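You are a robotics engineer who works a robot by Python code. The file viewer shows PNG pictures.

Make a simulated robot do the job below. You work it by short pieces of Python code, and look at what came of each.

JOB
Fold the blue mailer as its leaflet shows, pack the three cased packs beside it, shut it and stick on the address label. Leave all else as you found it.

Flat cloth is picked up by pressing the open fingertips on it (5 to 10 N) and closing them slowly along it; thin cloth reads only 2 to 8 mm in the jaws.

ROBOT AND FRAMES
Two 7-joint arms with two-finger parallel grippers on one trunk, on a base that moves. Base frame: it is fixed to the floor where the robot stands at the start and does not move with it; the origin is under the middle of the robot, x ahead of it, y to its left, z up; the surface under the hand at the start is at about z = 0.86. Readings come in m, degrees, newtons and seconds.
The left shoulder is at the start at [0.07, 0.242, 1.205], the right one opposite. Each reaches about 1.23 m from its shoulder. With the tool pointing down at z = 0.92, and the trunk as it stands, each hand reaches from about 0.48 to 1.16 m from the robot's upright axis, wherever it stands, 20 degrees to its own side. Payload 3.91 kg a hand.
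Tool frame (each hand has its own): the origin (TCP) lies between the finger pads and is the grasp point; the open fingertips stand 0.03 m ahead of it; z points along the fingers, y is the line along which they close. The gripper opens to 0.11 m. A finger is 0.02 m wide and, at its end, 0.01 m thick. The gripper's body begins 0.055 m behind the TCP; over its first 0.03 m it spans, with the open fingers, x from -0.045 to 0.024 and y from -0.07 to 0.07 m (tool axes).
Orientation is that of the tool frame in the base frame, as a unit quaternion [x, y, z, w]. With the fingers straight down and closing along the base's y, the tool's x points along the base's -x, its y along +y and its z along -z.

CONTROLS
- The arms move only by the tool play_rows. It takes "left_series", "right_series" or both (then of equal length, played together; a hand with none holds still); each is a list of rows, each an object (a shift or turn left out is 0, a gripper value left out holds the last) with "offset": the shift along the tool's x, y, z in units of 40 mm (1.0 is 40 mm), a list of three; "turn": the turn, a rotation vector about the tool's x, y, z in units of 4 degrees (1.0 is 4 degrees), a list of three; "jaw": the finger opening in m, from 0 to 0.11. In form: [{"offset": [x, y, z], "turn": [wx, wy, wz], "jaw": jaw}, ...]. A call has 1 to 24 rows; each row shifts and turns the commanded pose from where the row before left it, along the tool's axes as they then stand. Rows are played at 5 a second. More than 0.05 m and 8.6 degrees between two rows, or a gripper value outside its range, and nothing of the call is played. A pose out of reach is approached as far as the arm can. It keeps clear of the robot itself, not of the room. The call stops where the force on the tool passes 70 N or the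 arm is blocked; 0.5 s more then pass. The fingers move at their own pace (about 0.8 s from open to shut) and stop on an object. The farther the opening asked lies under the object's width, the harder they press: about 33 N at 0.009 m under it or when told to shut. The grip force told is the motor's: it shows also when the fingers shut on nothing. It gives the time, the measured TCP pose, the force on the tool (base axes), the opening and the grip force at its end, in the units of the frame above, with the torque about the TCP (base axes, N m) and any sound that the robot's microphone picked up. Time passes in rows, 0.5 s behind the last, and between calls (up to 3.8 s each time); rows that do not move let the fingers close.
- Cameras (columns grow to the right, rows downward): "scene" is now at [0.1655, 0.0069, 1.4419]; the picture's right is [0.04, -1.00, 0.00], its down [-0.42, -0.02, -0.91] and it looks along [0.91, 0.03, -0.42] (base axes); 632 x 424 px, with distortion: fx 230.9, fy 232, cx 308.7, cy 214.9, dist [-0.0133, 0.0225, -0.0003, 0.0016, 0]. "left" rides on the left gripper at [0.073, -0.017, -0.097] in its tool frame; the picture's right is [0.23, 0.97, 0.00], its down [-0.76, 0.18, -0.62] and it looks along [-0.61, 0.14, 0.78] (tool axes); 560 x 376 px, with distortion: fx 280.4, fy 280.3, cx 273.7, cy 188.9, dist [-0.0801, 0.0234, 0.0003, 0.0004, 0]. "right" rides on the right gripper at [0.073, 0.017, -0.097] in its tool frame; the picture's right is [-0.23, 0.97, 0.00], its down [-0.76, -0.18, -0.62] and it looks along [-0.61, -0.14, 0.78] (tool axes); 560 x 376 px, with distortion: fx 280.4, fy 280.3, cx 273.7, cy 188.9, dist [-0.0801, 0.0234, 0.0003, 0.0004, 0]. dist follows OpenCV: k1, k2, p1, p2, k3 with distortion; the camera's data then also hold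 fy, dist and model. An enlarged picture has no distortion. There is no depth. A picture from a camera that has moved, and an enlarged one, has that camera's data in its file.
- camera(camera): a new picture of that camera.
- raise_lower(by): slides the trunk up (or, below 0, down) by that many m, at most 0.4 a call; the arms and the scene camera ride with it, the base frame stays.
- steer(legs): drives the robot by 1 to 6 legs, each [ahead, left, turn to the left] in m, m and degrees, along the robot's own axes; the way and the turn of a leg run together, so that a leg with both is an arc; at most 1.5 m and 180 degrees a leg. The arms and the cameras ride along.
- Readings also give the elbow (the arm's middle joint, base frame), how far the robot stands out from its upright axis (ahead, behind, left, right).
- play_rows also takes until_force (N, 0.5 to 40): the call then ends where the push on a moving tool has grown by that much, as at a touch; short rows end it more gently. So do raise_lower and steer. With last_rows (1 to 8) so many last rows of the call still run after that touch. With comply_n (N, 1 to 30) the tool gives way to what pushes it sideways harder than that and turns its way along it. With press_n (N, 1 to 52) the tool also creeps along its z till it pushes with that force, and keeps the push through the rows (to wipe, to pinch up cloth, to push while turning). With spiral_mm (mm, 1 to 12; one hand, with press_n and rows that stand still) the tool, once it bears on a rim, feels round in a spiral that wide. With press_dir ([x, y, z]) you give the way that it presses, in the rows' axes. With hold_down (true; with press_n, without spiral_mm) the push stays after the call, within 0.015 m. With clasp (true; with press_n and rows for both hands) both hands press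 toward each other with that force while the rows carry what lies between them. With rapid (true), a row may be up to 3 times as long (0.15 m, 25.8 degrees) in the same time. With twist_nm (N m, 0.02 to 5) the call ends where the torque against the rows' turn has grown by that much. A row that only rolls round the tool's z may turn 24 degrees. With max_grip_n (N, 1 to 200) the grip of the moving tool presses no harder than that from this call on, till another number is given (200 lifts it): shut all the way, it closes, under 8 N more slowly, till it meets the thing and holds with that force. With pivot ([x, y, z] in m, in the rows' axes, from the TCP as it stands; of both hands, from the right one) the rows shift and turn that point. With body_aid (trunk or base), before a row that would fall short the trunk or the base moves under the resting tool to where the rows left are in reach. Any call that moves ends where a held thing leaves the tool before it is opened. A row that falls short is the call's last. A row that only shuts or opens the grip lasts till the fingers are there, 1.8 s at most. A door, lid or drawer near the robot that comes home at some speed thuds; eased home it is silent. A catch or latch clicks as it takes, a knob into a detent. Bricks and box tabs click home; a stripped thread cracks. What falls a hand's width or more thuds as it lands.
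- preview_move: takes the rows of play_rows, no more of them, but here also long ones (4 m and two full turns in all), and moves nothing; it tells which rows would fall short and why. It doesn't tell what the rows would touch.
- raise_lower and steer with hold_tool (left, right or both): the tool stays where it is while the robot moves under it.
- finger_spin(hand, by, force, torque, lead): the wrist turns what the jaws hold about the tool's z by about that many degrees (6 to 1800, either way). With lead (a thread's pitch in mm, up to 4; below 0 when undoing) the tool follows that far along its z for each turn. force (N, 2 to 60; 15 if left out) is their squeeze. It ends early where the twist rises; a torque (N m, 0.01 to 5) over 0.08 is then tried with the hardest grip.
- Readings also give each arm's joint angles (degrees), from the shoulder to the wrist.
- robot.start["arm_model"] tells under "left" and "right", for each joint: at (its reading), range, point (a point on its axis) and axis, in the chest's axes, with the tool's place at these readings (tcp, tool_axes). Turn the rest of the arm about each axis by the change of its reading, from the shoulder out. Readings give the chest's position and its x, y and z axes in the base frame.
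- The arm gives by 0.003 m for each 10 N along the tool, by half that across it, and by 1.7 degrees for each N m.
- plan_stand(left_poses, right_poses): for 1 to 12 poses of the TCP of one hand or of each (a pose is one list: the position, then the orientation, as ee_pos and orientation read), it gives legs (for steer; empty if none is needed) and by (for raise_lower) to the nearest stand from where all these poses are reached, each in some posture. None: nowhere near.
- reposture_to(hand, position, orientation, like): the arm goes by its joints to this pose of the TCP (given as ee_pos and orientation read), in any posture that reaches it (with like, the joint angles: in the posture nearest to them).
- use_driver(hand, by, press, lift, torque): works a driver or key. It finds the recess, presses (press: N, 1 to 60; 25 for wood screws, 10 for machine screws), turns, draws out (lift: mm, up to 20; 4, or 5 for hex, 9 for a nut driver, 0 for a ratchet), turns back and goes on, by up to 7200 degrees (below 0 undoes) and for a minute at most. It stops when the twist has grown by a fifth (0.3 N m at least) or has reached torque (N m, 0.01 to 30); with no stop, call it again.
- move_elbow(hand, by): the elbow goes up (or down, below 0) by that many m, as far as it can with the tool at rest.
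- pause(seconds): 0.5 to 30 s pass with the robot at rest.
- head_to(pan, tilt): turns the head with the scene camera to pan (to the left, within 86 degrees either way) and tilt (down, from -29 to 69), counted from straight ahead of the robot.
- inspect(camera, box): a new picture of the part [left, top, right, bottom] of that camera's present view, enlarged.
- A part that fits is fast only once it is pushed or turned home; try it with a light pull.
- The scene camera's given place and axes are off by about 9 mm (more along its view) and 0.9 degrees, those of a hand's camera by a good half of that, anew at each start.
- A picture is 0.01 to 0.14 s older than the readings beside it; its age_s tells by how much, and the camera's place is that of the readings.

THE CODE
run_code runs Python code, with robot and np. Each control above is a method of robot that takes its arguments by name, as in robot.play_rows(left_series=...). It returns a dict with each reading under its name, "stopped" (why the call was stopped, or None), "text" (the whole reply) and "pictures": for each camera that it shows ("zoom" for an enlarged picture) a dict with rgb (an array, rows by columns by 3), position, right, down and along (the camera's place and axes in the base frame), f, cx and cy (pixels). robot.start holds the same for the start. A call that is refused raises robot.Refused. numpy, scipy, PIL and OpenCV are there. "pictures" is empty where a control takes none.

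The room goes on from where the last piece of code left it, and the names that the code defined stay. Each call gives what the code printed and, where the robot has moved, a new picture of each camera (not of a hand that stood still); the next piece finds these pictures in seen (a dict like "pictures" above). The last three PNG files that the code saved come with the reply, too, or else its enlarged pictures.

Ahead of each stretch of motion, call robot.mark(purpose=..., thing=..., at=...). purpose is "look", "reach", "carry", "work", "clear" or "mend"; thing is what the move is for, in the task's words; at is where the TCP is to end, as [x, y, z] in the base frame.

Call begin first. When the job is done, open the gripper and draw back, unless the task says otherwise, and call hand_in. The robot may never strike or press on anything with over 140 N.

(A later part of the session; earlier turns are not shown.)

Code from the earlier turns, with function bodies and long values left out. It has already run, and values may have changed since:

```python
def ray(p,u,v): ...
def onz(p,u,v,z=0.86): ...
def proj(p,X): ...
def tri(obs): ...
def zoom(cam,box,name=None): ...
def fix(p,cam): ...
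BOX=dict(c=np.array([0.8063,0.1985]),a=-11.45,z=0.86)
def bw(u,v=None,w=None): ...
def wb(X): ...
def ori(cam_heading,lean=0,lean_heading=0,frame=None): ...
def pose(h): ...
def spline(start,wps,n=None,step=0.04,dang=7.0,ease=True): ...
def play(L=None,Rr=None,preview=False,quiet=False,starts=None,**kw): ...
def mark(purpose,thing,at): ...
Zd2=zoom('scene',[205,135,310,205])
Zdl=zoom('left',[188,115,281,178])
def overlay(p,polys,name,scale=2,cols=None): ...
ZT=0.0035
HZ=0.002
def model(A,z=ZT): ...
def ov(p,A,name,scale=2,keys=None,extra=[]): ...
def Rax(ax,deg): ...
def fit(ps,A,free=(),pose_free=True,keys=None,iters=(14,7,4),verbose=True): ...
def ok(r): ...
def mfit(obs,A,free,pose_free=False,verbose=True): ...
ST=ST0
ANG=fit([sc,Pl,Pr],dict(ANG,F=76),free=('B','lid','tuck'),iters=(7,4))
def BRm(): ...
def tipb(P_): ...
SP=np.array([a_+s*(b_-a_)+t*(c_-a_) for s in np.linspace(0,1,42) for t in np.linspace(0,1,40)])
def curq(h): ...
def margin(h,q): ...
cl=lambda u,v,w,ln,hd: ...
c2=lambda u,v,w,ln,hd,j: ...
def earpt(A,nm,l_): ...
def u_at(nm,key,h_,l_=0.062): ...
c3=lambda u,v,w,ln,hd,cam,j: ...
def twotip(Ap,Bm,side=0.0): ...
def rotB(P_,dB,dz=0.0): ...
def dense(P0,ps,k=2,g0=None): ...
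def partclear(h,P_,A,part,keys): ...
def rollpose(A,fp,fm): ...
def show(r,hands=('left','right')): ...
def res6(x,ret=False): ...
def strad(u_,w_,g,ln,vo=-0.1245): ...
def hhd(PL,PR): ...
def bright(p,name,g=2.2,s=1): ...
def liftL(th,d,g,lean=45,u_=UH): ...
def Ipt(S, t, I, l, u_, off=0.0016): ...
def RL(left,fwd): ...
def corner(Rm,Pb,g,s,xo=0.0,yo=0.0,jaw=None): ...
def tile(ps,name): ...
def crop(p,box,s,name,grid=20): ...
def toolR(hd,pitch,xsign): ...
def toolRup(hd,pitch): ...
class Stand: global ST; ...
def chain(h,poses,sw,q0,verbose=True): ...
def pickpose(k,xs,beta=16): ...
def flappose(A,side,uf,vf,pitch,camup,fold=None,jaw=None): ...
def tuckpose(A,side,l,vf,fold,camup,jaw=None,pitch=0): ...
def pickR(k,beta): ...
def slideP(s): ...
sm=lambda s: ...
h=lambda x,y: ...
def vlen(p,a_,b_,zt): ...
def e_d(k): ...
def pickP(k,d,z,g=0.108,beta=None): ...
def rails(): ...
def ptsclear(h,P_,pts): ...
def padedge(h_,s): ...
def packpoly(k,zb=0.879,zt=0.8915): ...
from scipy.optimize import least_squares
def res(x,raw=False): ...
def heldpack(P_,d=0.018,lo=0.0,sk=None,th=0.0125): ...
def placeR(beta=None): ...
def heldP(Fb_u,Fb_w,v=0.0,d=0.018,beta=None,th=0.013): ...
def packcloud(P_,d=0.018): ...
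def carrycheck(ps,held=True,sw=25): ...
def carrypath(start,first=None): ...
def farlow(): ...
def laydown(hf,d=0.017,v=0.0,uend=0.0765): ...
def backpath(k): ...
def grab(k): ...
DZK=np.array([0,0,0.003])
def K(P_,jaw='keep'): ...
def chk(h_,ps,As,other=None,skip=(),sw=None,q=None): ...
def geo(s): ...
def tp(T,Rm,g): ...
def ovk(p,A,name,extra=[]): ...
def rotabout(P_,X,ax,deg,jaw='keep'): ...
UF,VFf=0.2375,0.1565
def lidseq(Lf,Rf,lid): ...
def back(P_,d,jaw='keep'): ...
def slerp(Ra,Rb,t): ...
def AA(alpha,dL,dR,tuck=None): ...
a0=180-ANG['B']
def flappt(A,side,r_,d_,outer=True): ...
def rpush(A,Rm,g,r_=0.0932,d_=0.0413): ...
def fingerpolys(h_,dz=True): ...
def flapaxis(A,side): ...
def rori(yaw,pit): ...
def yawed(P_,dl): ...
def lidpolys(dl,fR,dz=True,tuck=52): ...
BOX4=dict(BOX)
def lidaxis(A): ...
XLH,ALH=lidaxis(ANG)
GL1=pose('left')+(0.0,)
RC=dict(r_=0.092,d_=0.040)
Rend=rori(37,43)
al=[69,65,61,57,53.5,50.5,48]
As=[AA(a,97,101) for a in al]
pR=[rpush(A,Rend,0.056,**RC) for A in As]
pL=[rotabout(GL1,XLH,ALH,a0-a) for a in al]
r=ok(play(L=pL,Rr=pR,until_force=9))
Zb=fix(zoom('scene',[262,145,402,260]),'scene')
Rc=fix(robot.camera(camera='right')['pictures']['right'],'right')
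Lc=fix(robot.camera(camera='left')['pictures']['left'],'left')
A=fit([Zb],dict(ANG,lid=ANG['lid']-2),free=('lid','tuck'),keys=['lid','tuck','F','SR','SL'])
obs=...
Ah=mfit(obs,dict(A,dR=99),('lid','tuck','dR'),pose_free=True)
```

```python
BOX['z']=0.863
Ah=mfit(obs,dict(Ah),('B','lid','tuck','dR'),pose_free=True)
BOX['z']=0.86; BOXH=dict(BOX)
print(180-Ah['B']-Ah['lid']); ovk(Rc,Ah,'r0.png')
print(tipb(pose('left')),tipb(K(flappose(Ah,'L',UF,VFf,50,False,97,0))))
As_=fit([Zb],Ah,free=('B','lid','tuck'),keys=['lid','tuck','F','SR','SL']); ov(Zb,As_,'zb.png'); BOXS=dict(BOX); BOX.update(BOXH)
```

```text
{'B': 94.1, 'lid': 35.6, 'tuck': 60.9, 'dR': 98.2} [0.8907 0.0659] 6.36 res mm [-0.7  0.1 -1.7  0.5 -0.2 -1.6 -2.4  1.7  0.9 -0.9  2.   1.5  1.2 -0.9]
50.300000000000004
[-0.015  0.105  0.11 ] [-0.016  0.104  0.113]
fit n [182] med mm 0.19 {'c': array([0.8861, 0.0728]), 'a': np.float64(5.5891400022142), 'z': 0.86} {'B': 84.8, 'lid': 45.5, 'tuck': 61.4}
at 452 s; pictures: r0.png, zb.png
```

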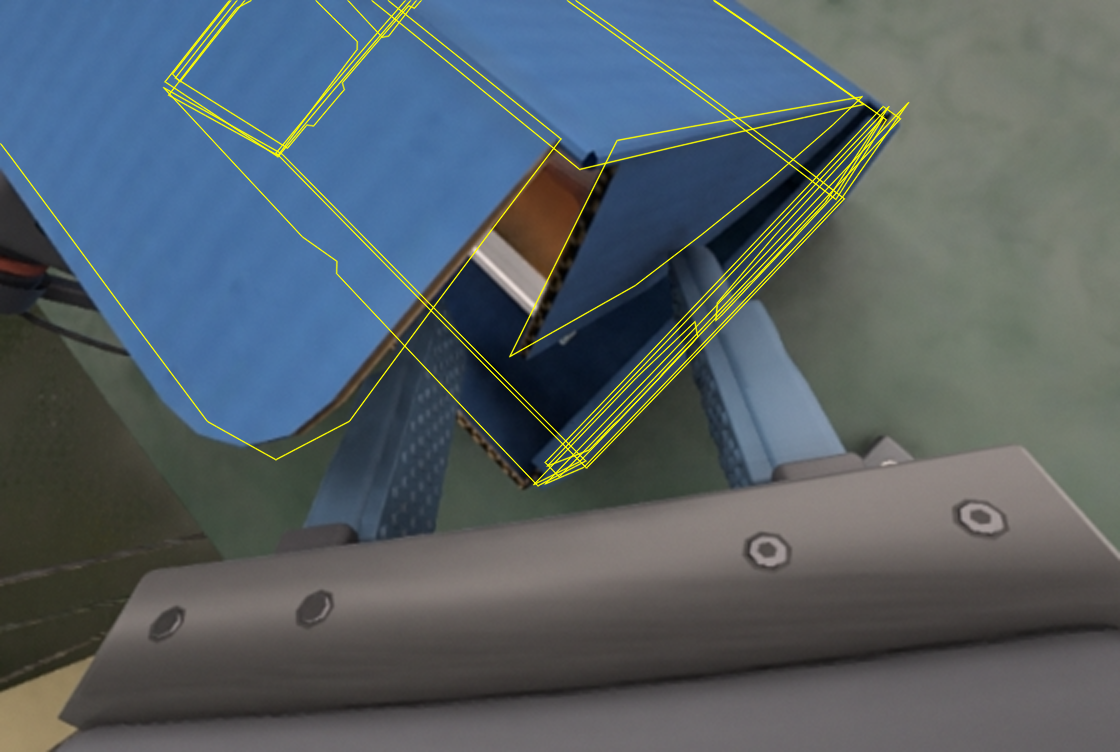

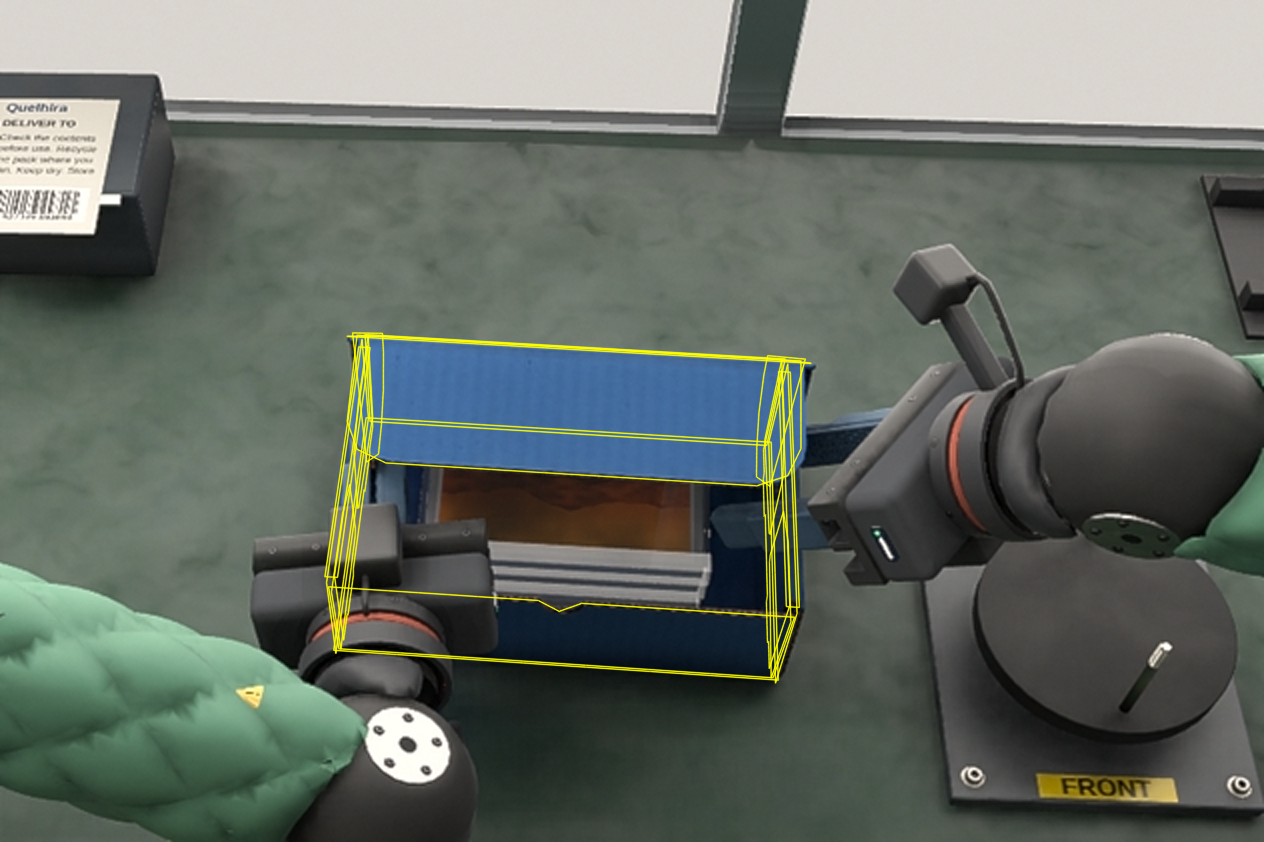

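```python
BOX['z']=0.863
Ah=mfit(obs,dict(Ah,B=90,F=89),('lid','tuck','dR'),pose_free=True)
BOX['z']=0.86; BOXH=dict(BOX); ANG.update(Ah); alpha=180-Ah['B']-Ah['lid']; print(alpha)
def surf(A,panel,s,v,outer=True):
    """point on the outer face of lid (s from the tuck crease back) or tuck (s from crease out), hand frame"""
    T=model(A)[1][panel]; uf=0.3065+(s if panel=='tuck' else -s)
    return bw(T[:3,:3]@np.array([uf,v,0.002-0.0016])+T[:3,3])+DZK
def sori(lam,mu):
    return BRm()@Rax([0,1,0],-lam)@Rax([1,0,0],mu)@BRm().T@ori(90)
Rt=sori(10,10); print(np.round(BRm().T@Rt,2))
SF=1 if (BRm().T@Rt)[0,1]<0 else -1; print('front finger',SF)
def spose(A,lam,mu,l,g,v=-0.02):
    Rm=sori(lam,mu); X=surf(A,'tuck',l,v)
    return (X-Rm@np.array([-0.01 if mu>0 else 0,SF*g/2,0.03]),Rm,g)
def reargap(A,lam,mu,l,v=-0.02):
    Rm=sori(lam,mu); X=surf(A,'tuck',l,v); d=-SF*Rm[:,1]; P=surf(A,'lid',0,v); n=BRm()@model(A)[1]['lid'][:3,2]
    t=((P-X)@n)/(d@n); return t,np.linalg.norm(X+t*d-P)
for a_,tk,lam in ((50,61,0),(50,105,0),(50,105,8),(35,105,15),(20,105,25),(20,105,30),(16,100,30)):
    A=AA(a_,90,90,tk); print(a_,tk,lam,np.round(reargap(A,lam,0,0.044),4),np.round(wb(surf(A,'tuck',0.0655,0)-DZK),4),np.round(wb(surf(A,'tuck',0.044,0)-DZK),4))
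for mu in (0,12):
    seq=((50,61,0),(50,105,0),(35,105,15),(20,105,30),(16,100,30))
    As=[AA(a_,97,90,tk) for a_,tk,lam in seq]
    ps=[spose(A,s_[2],mu,0.044,0.058) for A,s_ in zip(As,seq)]
    print('mu',mu); q=chk('right',ps,As,other=pose('left')+(0.003,))
```

```text
{'lid': 39.9, 'tuck': 60.7, 'dR': 98.2} [0.8859 0.0653] 6.35 res mm [-0.7  0.1 -1.7  0.5 -0.2 -1.7 -2.3  1.6  0.9 -0.9  1.2  2.3  1.6 -1.3]
50.1
[[-0.03  0.98  0.17]
 [ 0.98 -0.    0.17]
 [ 0.17  0.17 -0.97]]
front finger -1
50 61 0 [0.0513 0.0103] [-0.0839  0.      0.1818] [-0.0628 -0.      0.1859]
50 105 0 [0.0581 0.0472] [-0.0582 -0.      0.14  ] [-0.0458  0.      0.1576]
50 105 8 [0.0525 0.0377] [-0.0582 -0.      0.14  ] [-0.0458  0.      0.1576]
35 105 15 [0.0581 0.0472] [-0.0704 -0.      0.1021] [-0.063   0.      0.1223]
20 105 25 [0.063  0.0544] [-0.0723 -0.      0.0624] [-0.0704 -0.      0.0838]
20 105 30 [0.0581 0.0472] [-0.0723 -0.      0.0624] [-0.0704 -0.      0.0838]
16 100 30 [0.0628 0.0497] [-0.0768  0.      0.0523] [-0.0745 -0.      0.0737]
mu 0
0 [-0.034 -0.02   0.186] {'f+/lid': 5.2, 'f-/tuck': 0.3} {} low 185 fore 149 m 34 [110, -105, 78, -11] 58 
1 [-0.017 -0.02   0.158] {'f+/lid': 0.1, 'f-/tuck': 0.8} {} low 157 fore 120 m 37 [107, -106, 76, -13] 60 
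2 [-0.035 -0.02   0.13 ] {'f+/lid': 0.1, 'f-/tuck': 0.8} {} low 119 fore 120 m 30 [114, -127, 74, -1] 41 
3 [-0.045 -0.02   0.098] {'f-/F': 3.3, 'f+/lid': 0.1, 'f-/tuck': 0.8} {} low 79 fore 119 m 14 [117, -150, 76, 10] 22 
4 [-0.049 -0.02   0.088] {'f-/F': -5.9, 'f+/lid': -1.8, 'f-/tuck': 0.8} {} low 68 fore 120 m 13 [117, -151, 75, 10] 11 
mu 12
0 [-0.034 -0.01   0.188] {'f+/lid': 5.2, 'f-/tuck': 0.4} {} low 185 fore 146 m 32 [112, -102, 66, -14] 51 
1 [-0.017 -0.01   0.16 ] {'f+/lid': 0.1, 'f-/tuck': 0.8} {} low 157 fore 117 m 36 [108, -103, 65, -16] 52 
2 [-0.036 -0.01   0.132] {'f+/lid': 0.1, 'f-/tuck': 0.8} {} low 119 fore 117 m 29 [115, -127, 61, -4] 43 
3 [-0.046 -0.01   0.1  ] {'f-/F': 3.3, 'f+/lid': 0.1, 'f-/tuck': 0.8} {} low 79 fore 117 m 11 [119, -153, 62, 8] 33 
4 [-0.05 -0.01  0.09] {'f-/F': -5.2, 'f+/lid': -1.7, 'f-/tuck': 0.8} {} low 68 fore 117 m 10 [118, -154, 62, 8] 22
at 452 s; pictures: none, as the robot has not moved
```

```python
ANG['dR']=90
LTK=0.041; VS=-0.006
g_r,_=reargap(AA(alpha,97,90,108),0,0,LTK,VS); GS=round(g_r+0.002,4); print(GS)
PR0=pose('right'); g0=ST['right_finger_gap']
start=spose(AA(alpha,97,90,ANG['tuck']),0,0,LTK,GS,VS)
pre=(start[0]+np.array([0,0,0.024]),start[1],GS)
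vv=BRm()[:,1]
w1=(PR0[0]-0.010*vv-0.008*PR0[1][:,2],PR0[1],GS)
w2=(PR0[0]-0.016*vv-0.075*PR0[1][:,2],slerp(PR0[1],pre[1],0.1),GS)
w3=tp((-0.046,-0.135,0.213),slerp(PR0[1],pre[1],0.5),GS)
w4=tp((-0.036,-0.07,0.218),slerp(PR0[1],pre[1],0.85),GS)
pR=spline(PR0,[w1,w2,w3,w4,pre],step=0.026,dang=7.5)
print(len(pR)); q=chk('right',dense(PR0,pR,1),[ANG]*40,other=pose('left')+(0.003,))
```

```text
0.0556
14
0 [-0.036 -0.104  0.115] {'f+/dR': 3.5} {} low 105 fore 99 m 27 [117, -132, 28, 22] 119 
1 [-0.044 -0.125  0.127] {} {} low 118 fore 110 m 26 [118, -128, 30, 16] 139 
2 [-0.056 -0.144  0.144] {} {} low 135 fore 129 m 23 [121, -123, 32, 11] 158 
3 [-0.063 -0.153  0.161] {} {} low 153 fore 150 m 22 [122, -120, 35, 8] 168 
4 [-0.061 -0.152  0.179] {} {} low 173 fore 177 m 21 [123, -115, 41, 3] 169 
5 [-0.054 -0.147  0.198] {} {} low 192 fore 185 m 22 [122, -111, 48, -1] 168 
6 [-0.047 -0.138  0.211] {} {} low 206 fore 189 m 23 [121, -108, 54, -4] 165 
7 [-0.044 -0.126  0.215] {} {} low 210 fore 184 m 24 [120, -106, 60, -6] 156 
8 [-0.04  -0.104  0.217] {} {} low 213 fore 180 m 26 [118, -105, 65, -7] 138 
9 [-0.037 -0.079  0.218] {} {} low 215 fore 179 m 28 [116, -104, 70, -9] 118 
10 [-0.035 -0.056  0.218] {} {} low 216 fore 180 m 29 [115, -103, 74, -9] 99 
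11 [-0.033 -0.033  0.216] {} {} low 214 fore 178 m 31 [113, -103, 76, -10] 80 
12 [-0.032 -0.015  0.213] {} {} low 212 fore 175 m 33 [111, -103, 78, -10] 66 
13 [-0.032 -0.006  0.211] {} {} low 211 fore 173 m 33 [111, -103, 79, -10] 59
at 452 s; pictures: none, as the robot has not moved
```

```python
mark('reach','tuck flap of the lid',pre[0])
r=ok(play(Rr=pR)); print(r['left_moment'],r['right_moment'])
Zb=fix(zoom('scene',[262,145,402,260]),'scene'); ov(Zb,ANG,'zb.png')
Rc=fix(robot.camera(camera='right')['pictures']['right'],'right'); ovk(Rc,ANG,'r0.png')
```

```text
t 455.4 stopped: None
  left TCP(box) [-0.0395  0.1028  0.1138] z [ 0.9869  0.0897 -0.1339] F(box) [-1.2 -0.4  2.4] gap 0.0022 grip 32.9 q [51.6, 40.0, -108.2, 117.1, -37.6, -99.4, 116.6] elb [0.6243, 0.5848, 1.1989]
  right TCP(box) [-0.0334 -0.0029  0.2433] z [ 0.0056 -0.0003 -1.    ] F(box) [ 0.9 -0.   0.1] gap 0.0561 grip 0.0 q [92.6, 23.5, -113.5, 112.4, -97.4, 68.5, -6.3] elb [0.8055, -0.4029, 1.4877]
  > right joints allow a turn about the tool's z of: [180.0, -160.0]
  > stops so far: 2, the hardest at 138 N
[-0.04, -0.18, -0.16] [-0.01, -0.01, -0.04]
at 455 s; pictures: scene, right, zb.png, r0.png
```

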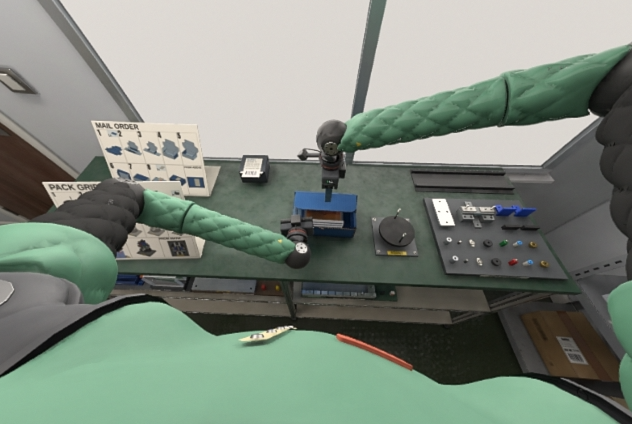

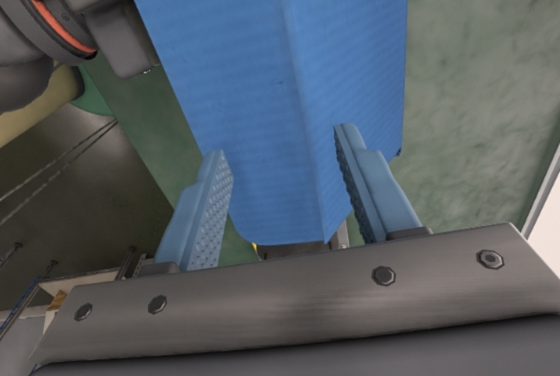

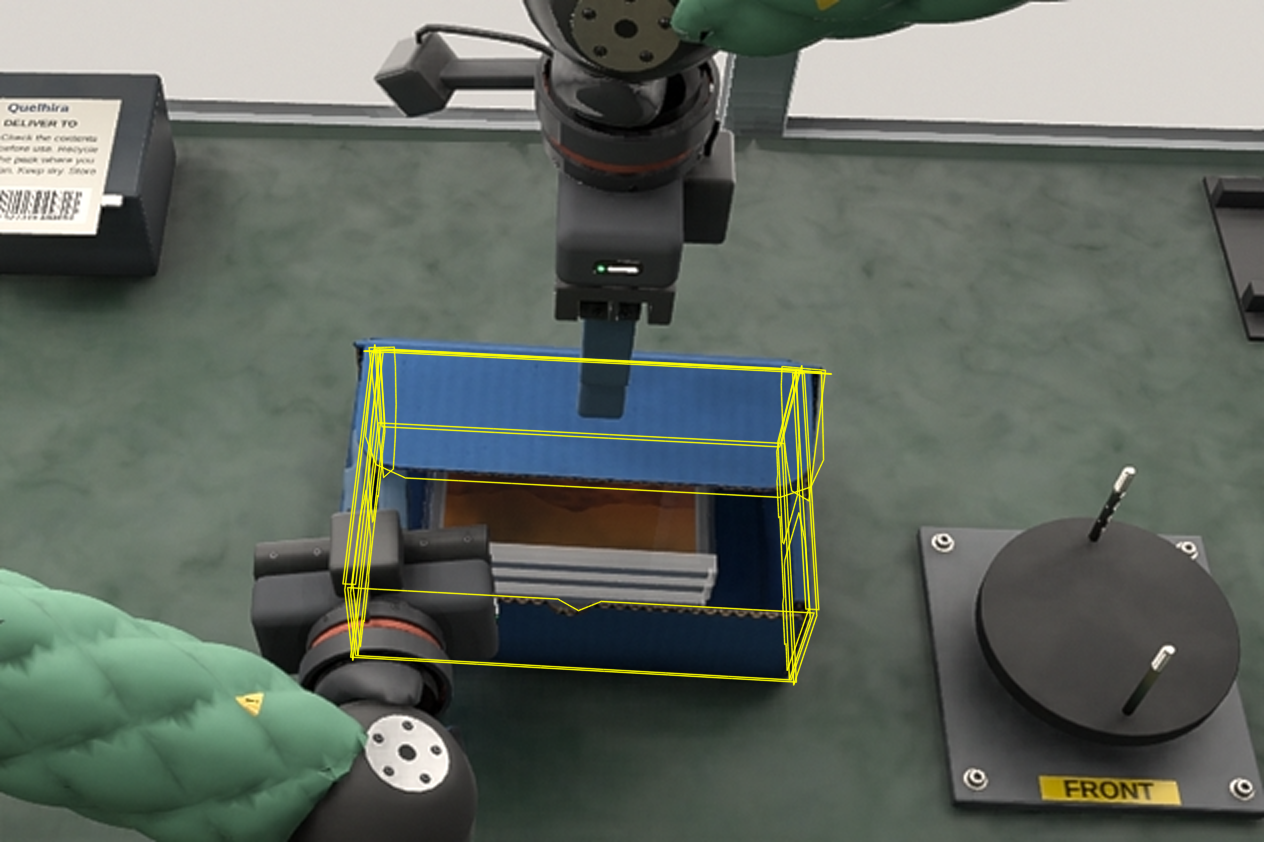

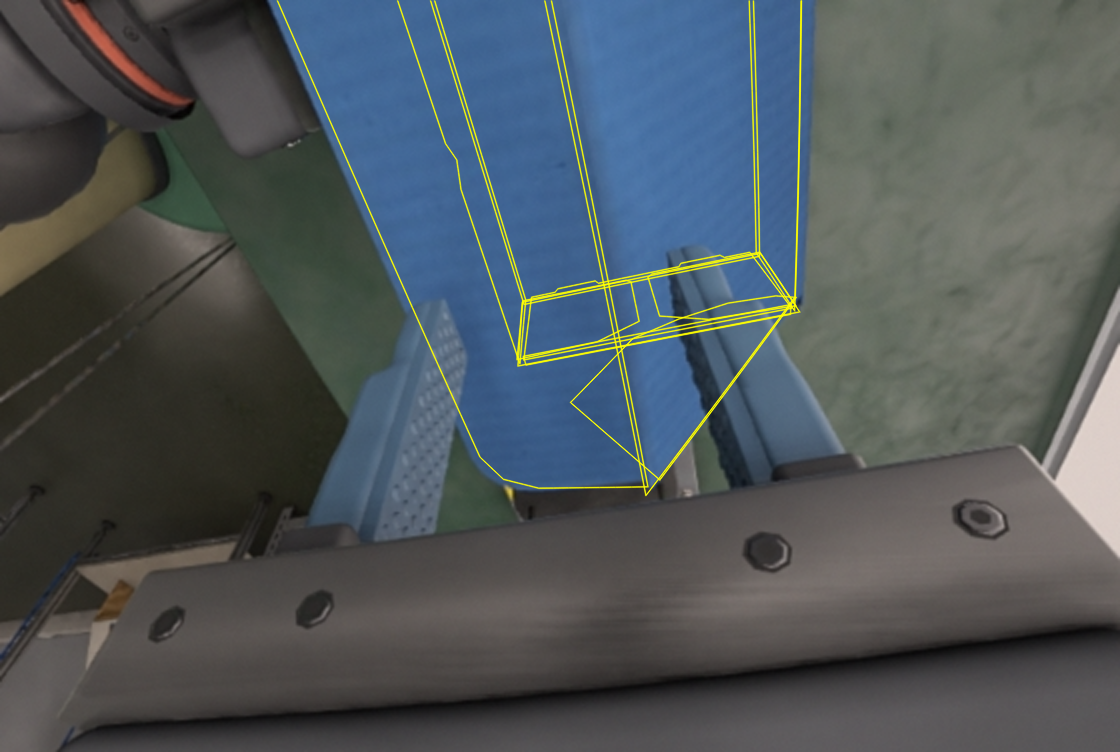

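```python
tks=[61,69,79,89,98,105,108]
pR=[(pose('right')[0]*0.45+start[0]*0.55,start[1],None)]+[spose(AA(alpha,97,90,t),0,0,LTK,GS,VS)[:2]+(None,) for t in tks]
mark('work','tuck flap of the lid',pR[-1][0])
r=ok(play(Rr=pR)); print(r['left_moment'],r['right_moment'])
ANG['tuck']=108
Zb=fix(zoom('scene',[262,145,402,260]),'scene'); ov(Zb,ANG,'zb.png')
Rc=fix(robot.camera(camera='right')['pictures']['right'],'right'); ovk(Rc,ANG,'r0.png')
Lc=fix(robot.camera(camera='left')['pictures']['left'],'left'); bright(Lc,'l0.png',2.5,2)
```

```text
t 457.4 stopped: None
  left TCP(box) [-0.0397  0.1038  0.1127] z [ 0.9861  0.097  -0.1352] F(box) [ 1.7 -0.4  2.6] gap 0.0022 grip 32.8 q [51.6, 39.9, -108.1, 116.9, -37.4, -99.5, 116.4] elb [0.6233, 0.5827, 1.1993]
  right TCP(box) [-0.0134 -0.0054  0.193 ] z [-0.0132 -0.0092 -0.9999] F(box) [-3.1  0.2  2.9] gap 0.0567 grip 0.9 q [89.2, 22.2, -115.0, 107.3, -98.7, 66.6, -9.3] elb [0.8029, -0.3931, 1.457]
  > right joints allow a turn about the tool's z of: [180.0, -160.0]
  > stops so far: 2, the hardest at 138 N
[0.11, -0.16, -0.07] [-0.03, 0.12, 0.03]
at 457 s; pictures: scene, right, zb.png, r0.png, l0.png
```

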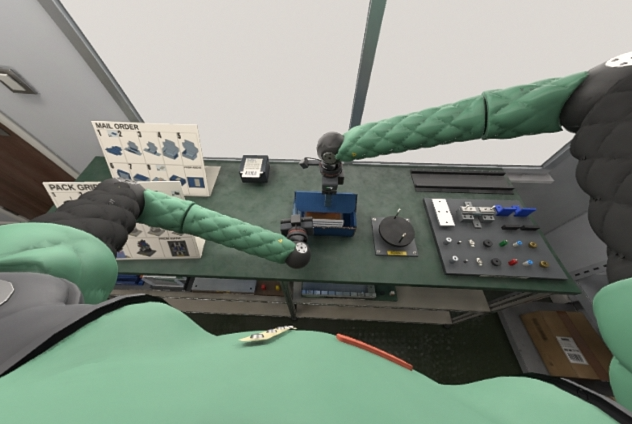

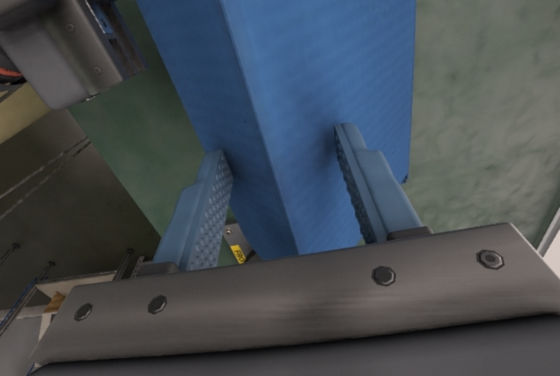

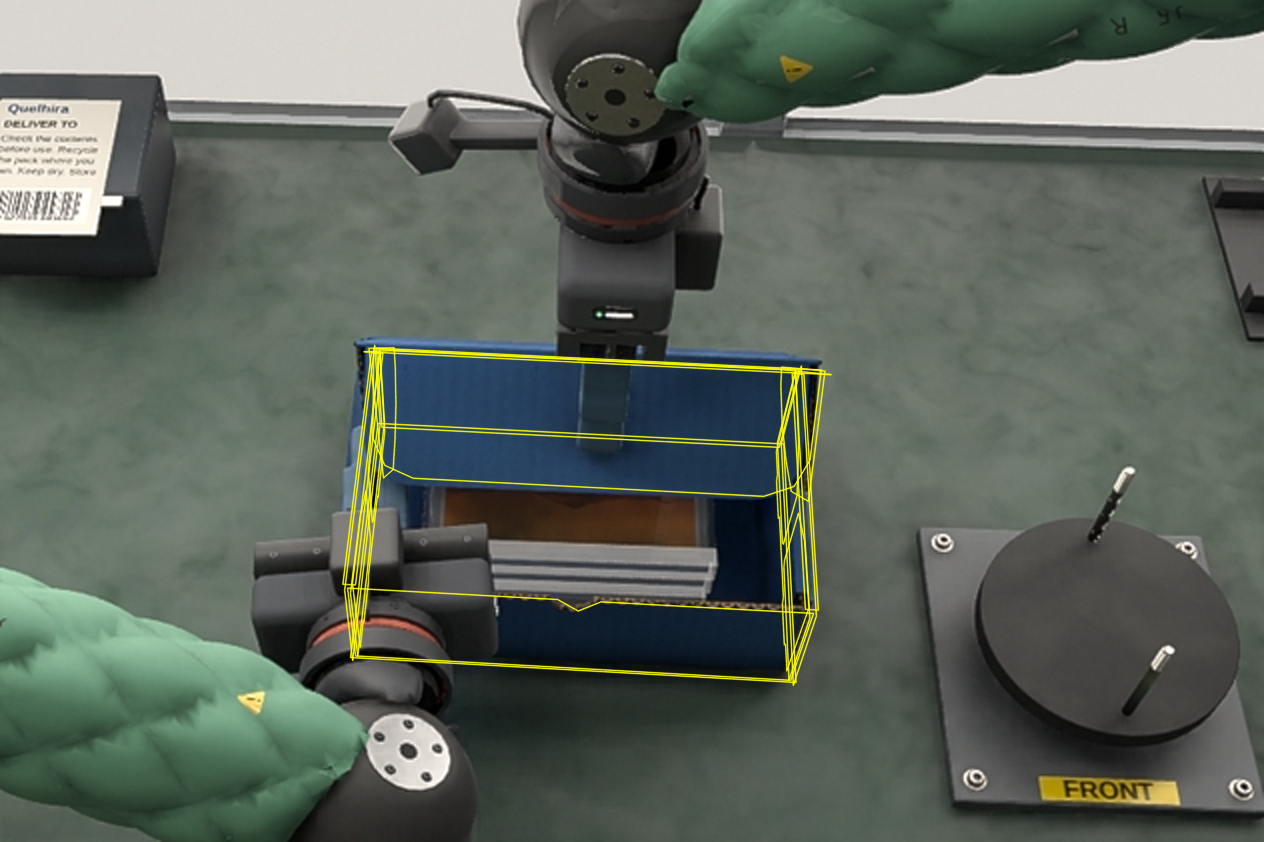

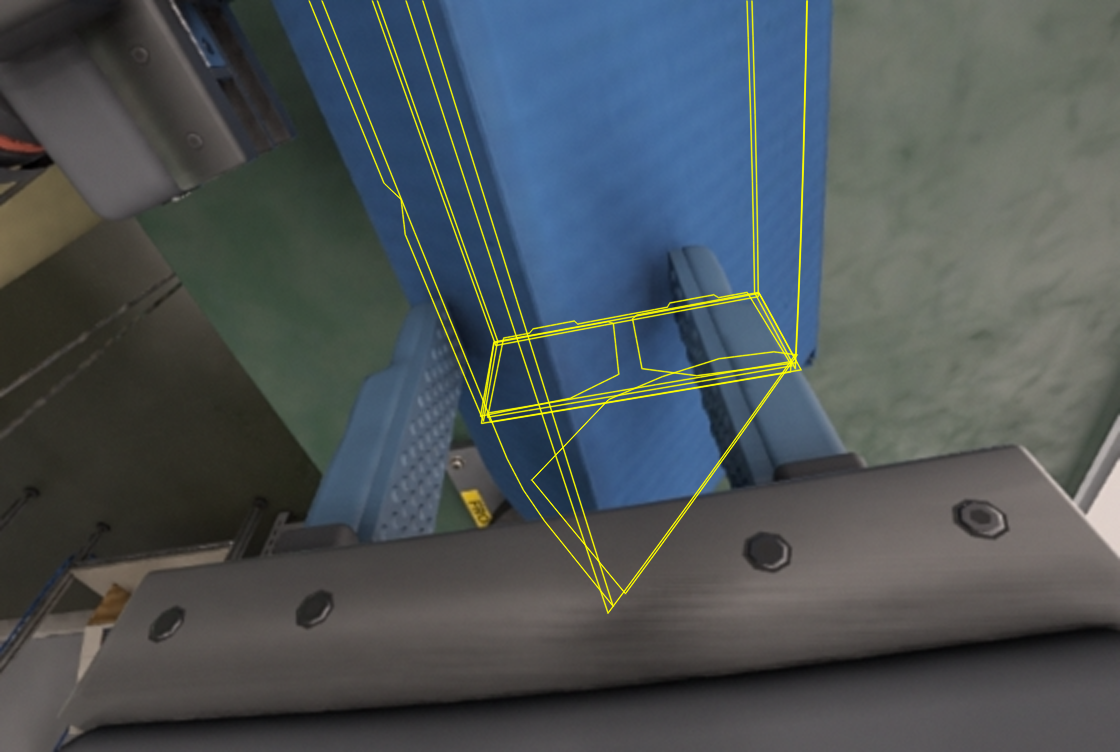

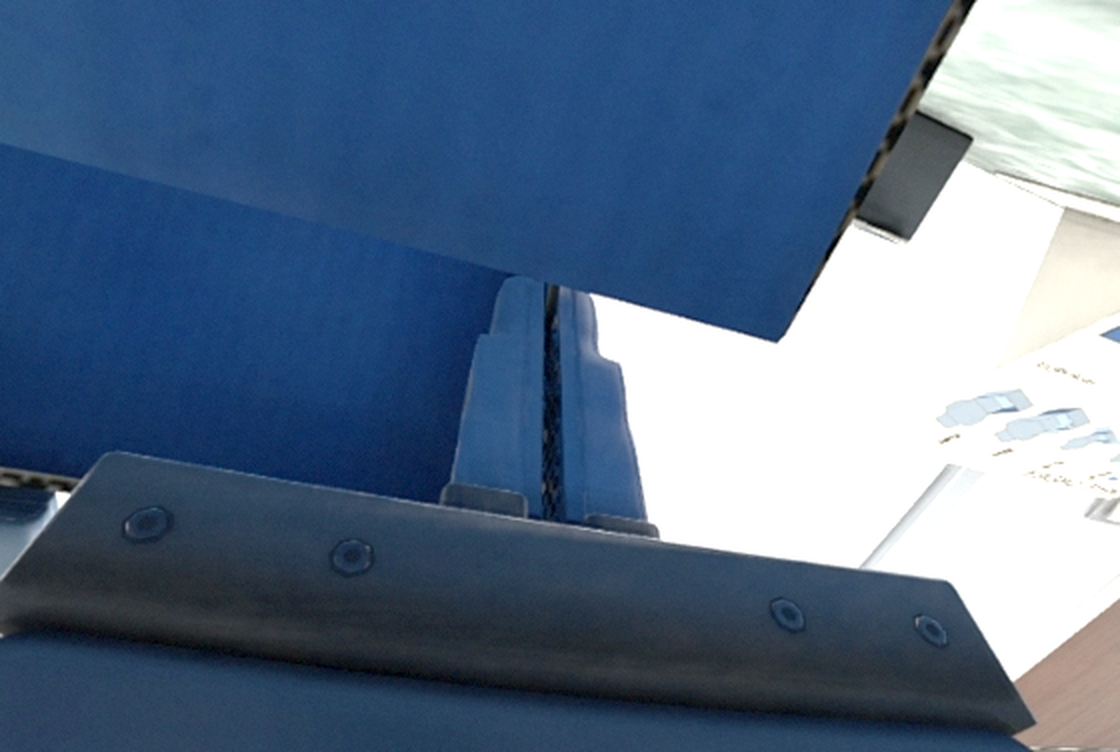

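```python
Zw=fix(zoom('right',[130,40,420,235],'zw.png'),'right')
Zb=fix(zoom('scene',[262,145,402,260]),'scene')
As_=fit([Zb],dict(ANG),free=('lid','tuck'),keys=['lid','tuck','F','SR','SL']); BOXS=dict(BOX)
m,_=model(As_); overlay(Zb,[bw(v) for v in m.values()]+fingerpolys('right'),'zb.png'); BOX.update(BOXH)
```

```text
(cam, box, name=None)
fit n [150] med mm 0.53 {'c': array([0.8962, 0.0692]), 'a': np.float64(6.760853409447602), 'z': 0.86} {'lid': 40.6, 'tuck': 87.7}
at 457 s; pictures: zw.png, zb.png
```

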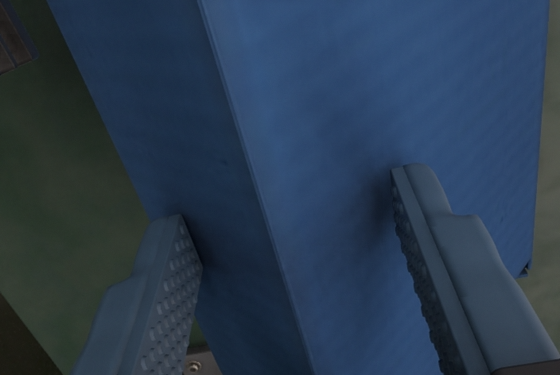

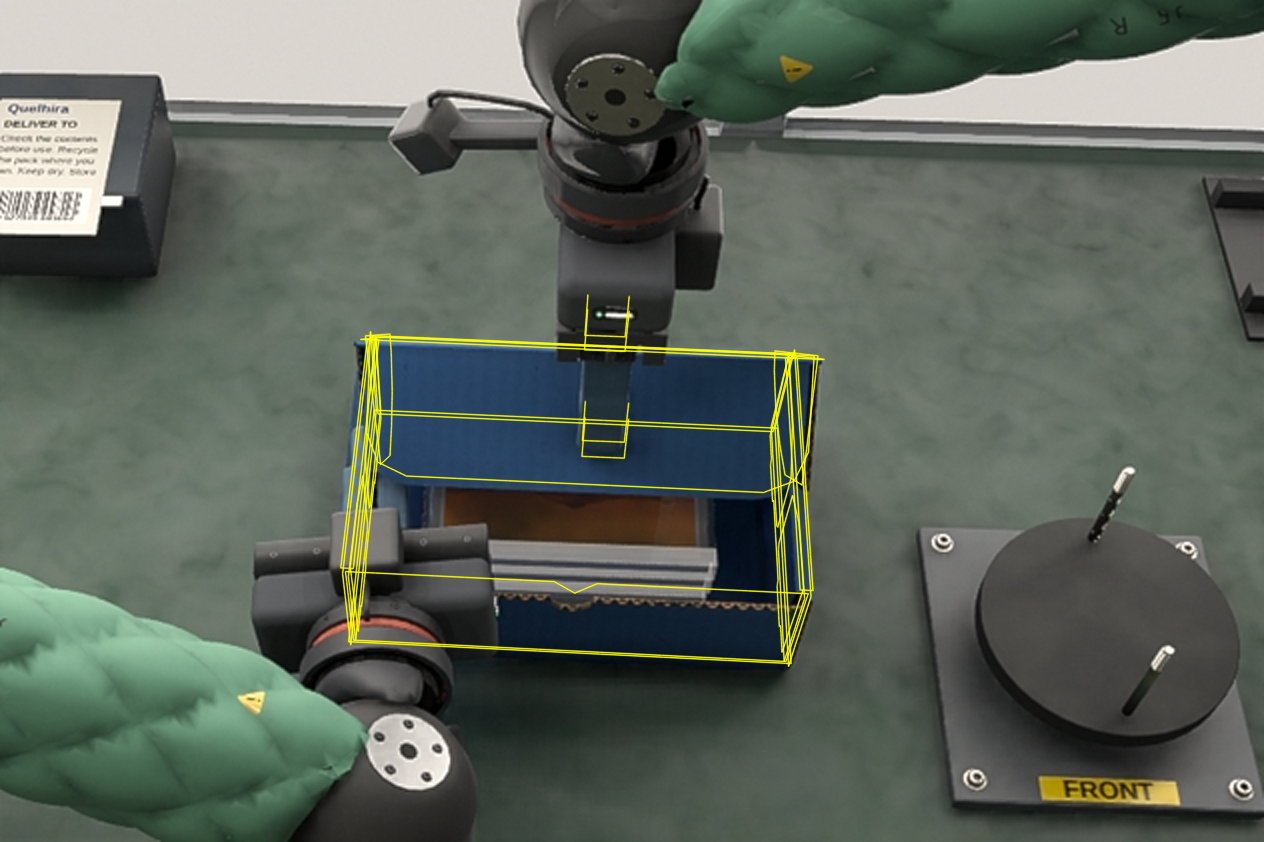

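```python
def trace(pic,p1,p2,v):
    """plane through the camera and an image line -> line in the (u,w) section at v: returns n (2,), c with n.x=c (hand frame, DZK removed)"""
    o,d1=ray(pic,*p1); _,d2=ray(pic,*p2); n=BRm().T@np.cross(d1,d2); ob=wb(o-DZK); c=n@ob-n[1]*v
    k=np.hypot(n[0],n[2]); return np.array([n[0],n[2]])/k,c/k,np.degrees(np.arctan2(n[1],k))
def section(pic,tipl,crl,bkl,x0):
    Ls=[trace(pic,*l,VS) for l in (tipl,crl,bkl)]; print([round(l[2],1) for l in Ls])
    Ff=wb(padedge('right',SF)-DZK)[[0,2]]; Fr=wb(padedge('right',-SF)-DZK)[[0,2]]
    def geo(x):
        H=np.array([x[0],x[3]]); a_=np.radians(x[1]); e=np.array([-np.cos(a_),np.sin(a_)]); no=np.array([np.sin(a_),np.cos(a_)])
        b_=a_-np.radians(x[2]); t=np.array([-np.cos(b_),np.sin(b_)]); nt=np.array([np.sin(b_),np.cos(b_)])
        C=H+0.154*e; return H,e,no,t,nt,C
    def f(x):
        H,e,no,t,nt,C=geo(x); o=0.0032
        back_=abs(Ls[2][0]@H-Ls[2][1])-o
        return 1000*np.array([Ls[0][0]@(C+0.0655*t+o*nt)-Ls[0][1],Ls[1][0]@(C+o*nt)-Ls[1][1],back_,(Ff-C)@nt-o+0.0012,(x[3]-0.0745)*0.5])
    s=least_squares(f,x0); H,e,no,t,nt,C=geo(s.x)
    print('H',H.round(4),'alpha',s.x[1].round(1),'tuck',s.x[2].round(1),'res',s.fun.round(1),'l',((Ff-C)@t).round(4),'rear gap',((Fr-C)@no-0.0032).round(4),'rear s',(-(Fr-C)@e).round(4),'tip radius',np.linalg.norm(C+0.0655*t+0.0032*nt-H).round(4))
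    return s.x
print(HZ,ZT)
xs=section(Zw,((47,0),(150,218)),((198,0),(308,375)),((550,0),(531,262)),[0.083,50,100,0.0745])
```

```text
0.002 0.0035
[np.float64(-0.8), np.float64(0.2), np.float64(-0.4)]
H [0.0849 0.0727] alpha 50.7 tuck 99.2 res [-0.5  0.2 -0.3 -0.8 -0.9] l 0.0431 rear gap -0.0026 rear s 0.0422 tip radius 0.1605
at 457 s; pictures: none, as the robot has not moved
```

```python
Zd5=zoom('scene',[228,146,284,190])
bright(fix(Zd5,'scene'),'d5.png',1.3,2)
for n in ('Zd0','Zd2','Zdl'):
    print(n,np.round(globals()[n]['position'],3),globals()[n]['rgb'].shape)
bright(Zdl,'dl.png',1.3,2); bright(Zd2,'d2.png',1.3,2)
print(np.round(Zd5['position'],3))
```

```text
Zd0 [0.166 0.007 1.442] (421, 632, 3)
Zd2 [0.369 0.038 1.661] (421, 632, 3)
Zdl [0.708 0.436 1.533] (375, 560, 3)
[0.364 0.037 1.667]
at 457 s; pictures: d5.png, dl.png, d2.png
```

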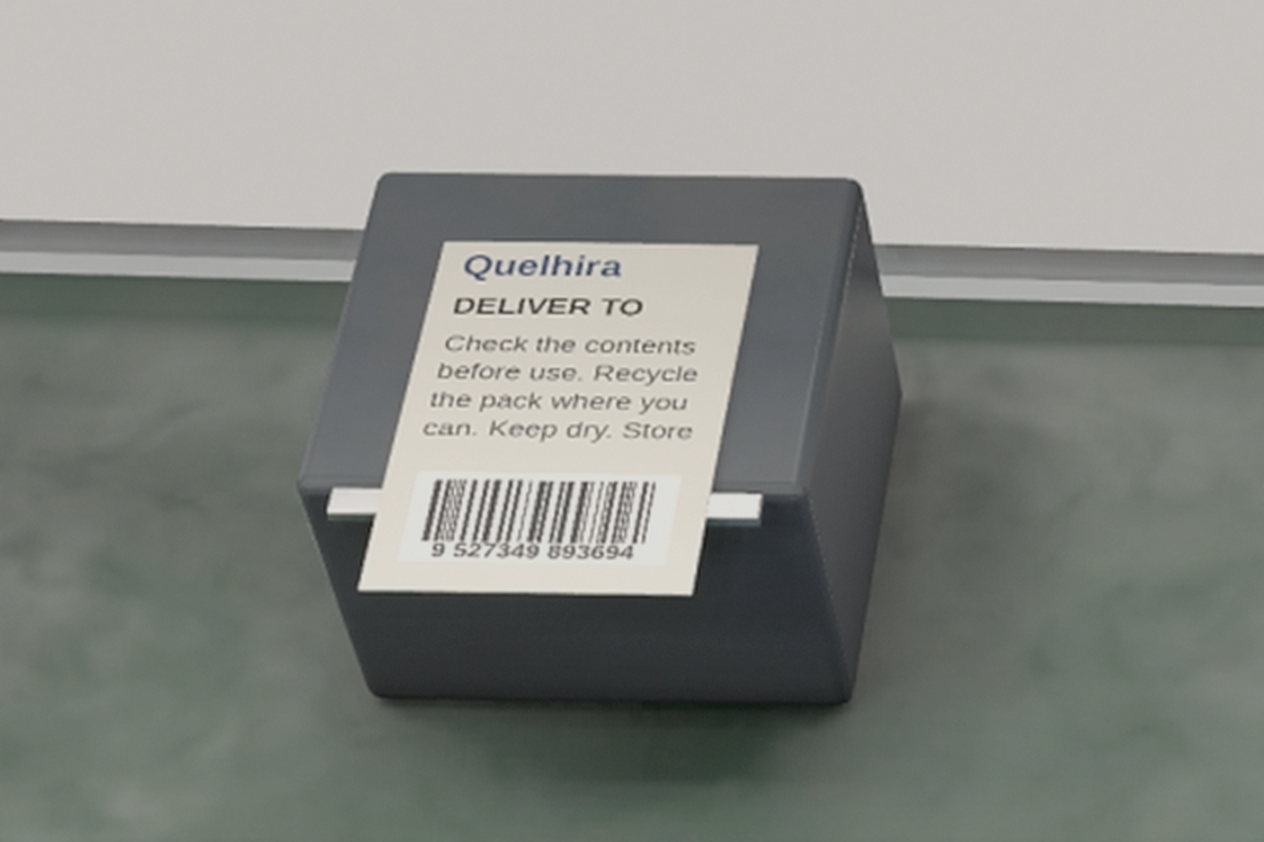

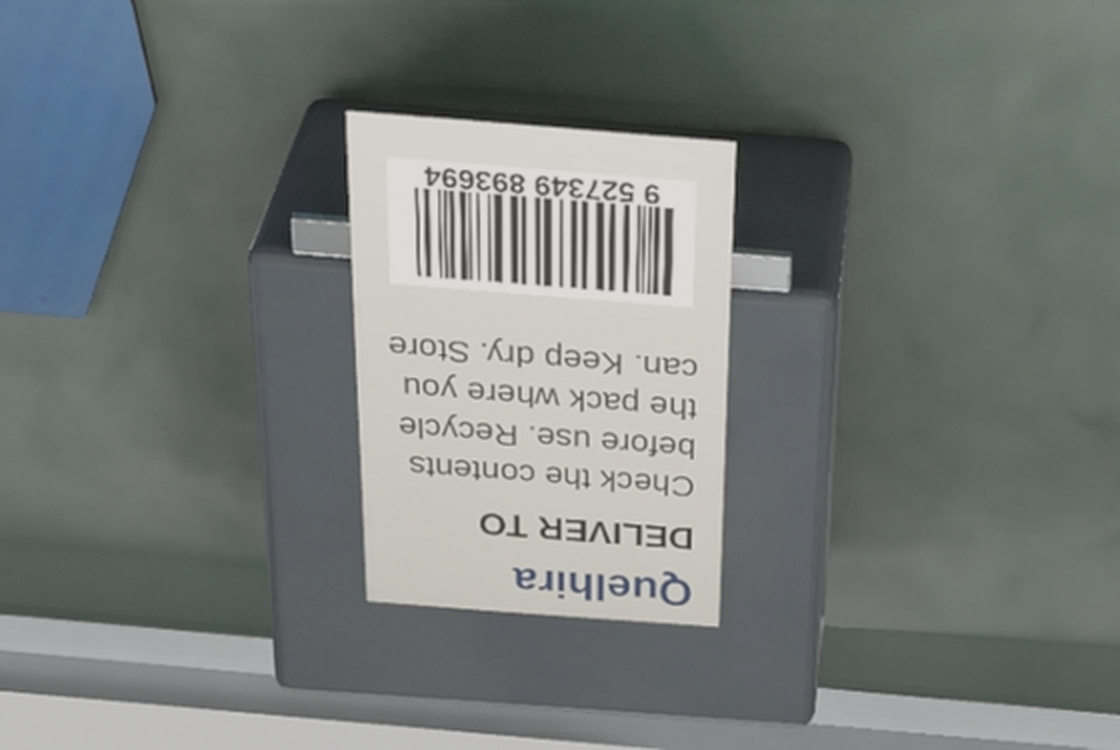

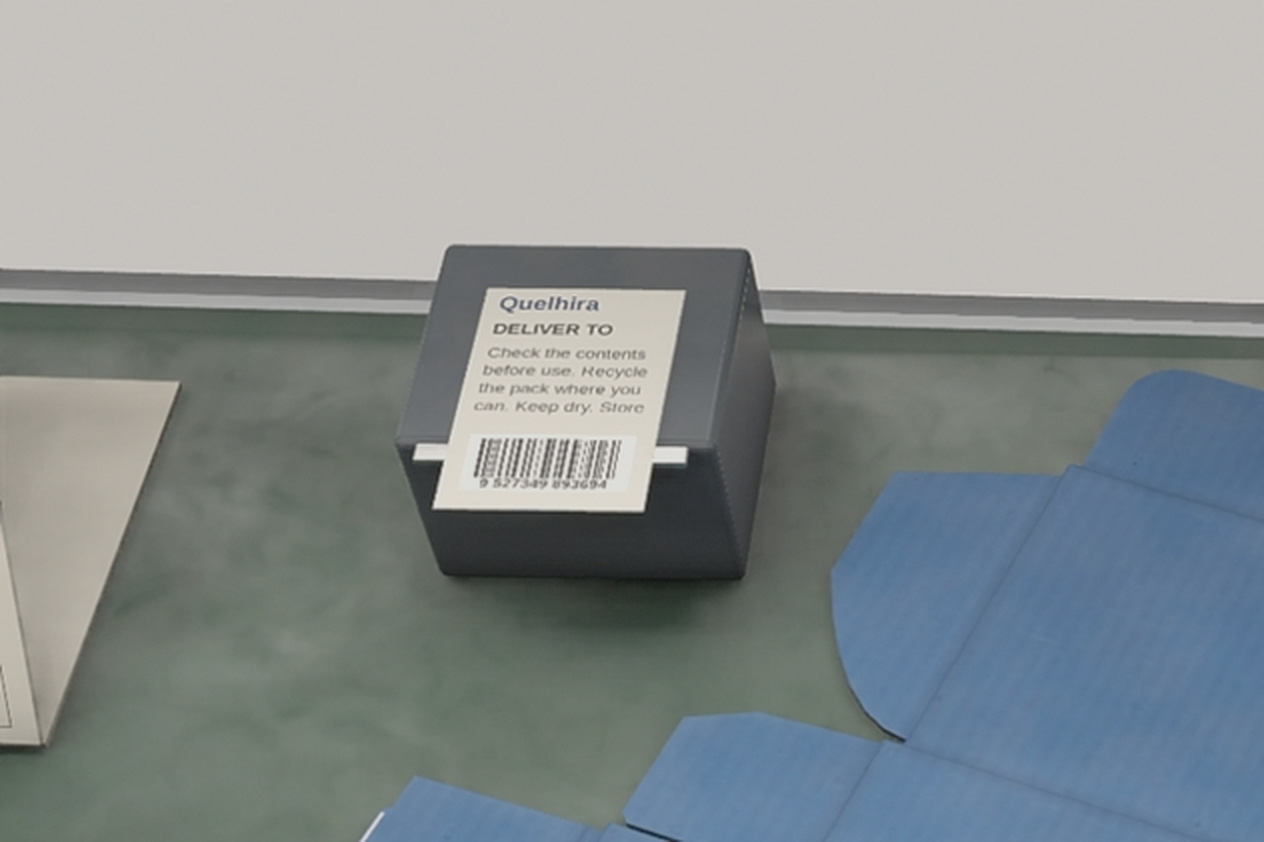

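```python
F5=fix(Zd5,'scene'); Fl=fix(Zdl,'left')
c5=dict(BL=(444,241),BR=(759,245),FR=(692,595),FL=(359,589)); cl=dict(FR=(346,111),FL=(737,141),BL=(719,626),BR=(367,600))
for k in c5:
    print(k,tri([(F5,)+h(*c5[k]),(Fl,)+h(*cl[k])]))
b1=onz(F5,*h(374,696)); b2=onz(F5,*h(852,703)); b3=onz(F5,*h(901,397)); print(b1,b2,b3)
for b,t in ((b1,(298,486)),(b2,(806,492)),(b3,(860,179))):
    zs=np.linspace(0.9,0.98,81); e=[np.linalg.norm(proj(F5,np.array([[b[0],b[1],z]]))[0]-h(*t)) for z in zs]; print(zs[np.argmin(e)],min(e))
for z in (0.935,0.94):
    P={k:onz(F5,*h(*c5[k]),z) for k in c5}; print(z,{k:np.round(v[:2],4).tolist() for k,v in P.items()},np.linalg.norm(P['FL']-P['FR']).round(4),np.linalg.norm(P['FL']-P['BL']).round(4),np.linalg.norm(P['BR']-P['FR']).round(4),np.degrees(np.arctan2(*(P['BL']+P['BR']-P['FL']-P['FR'])[1::-1])))
    print('bar',onz(F5,*h(328,512),z),onz(F5,*h(761,519),z))
print(SP.min(0),SP.max(0))
S1=fix(robot.camera(camera='scene')['pictures']['scene'],'scene'); Zs=fix(zoom('scene',[150,170,270,270]),'scene'); bright(Zs,'zs.png',1.2,2)
```

```text
BL (array([1.1123, 0.4671, 0.9312]), array([0.0001, 0.0001]))
BR (array([1.124 , 0.3914, 0.9312]), array([0.0002, 0.0002]))
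FR (array([1.0107, 0.3737, 0.9305]), array([0.0001, 0.0001]))
FL (array([0.9991, 0.4494, 0.9304]), array([0.0005, 0.0005]))
[1.027 0.473 0.86 ] [1.0451 0.3567 0.86  ] [1.1494 0.3732 0.86  ]
0.932 0.7471258199133488
0.932 0.5438618788866126
0.933 0.7642969899320476
0.935 {'BL': [1.1085, 0.4649], 'BR': [1.1203, 0.3895], 'FR': [1.0068, 0.3716], 'FL': [0.9956, 0.4467]} 0.0759 0.1144 0.1148 9.06438899897976
bar [1.0174 0.4618 0.935 ] [1.0325 0.363  0.935 ]
0.94 {'BL': [1.1034, 0.462], 'BR': [1.1151, 0.3871], 'FR': [1.0024, 0.3693], 'FL': [0.9912, 0.4439]} 0.0754 0.1136 0.114 9.064388998979748
bar [1.0129 0.4589 0.94  ] [1.0279 0.3608 0.94  ]
[0.55  0.502 0.86 ] [0.786 0.945 1.125]
at 457 s; pictures: zs.png
```

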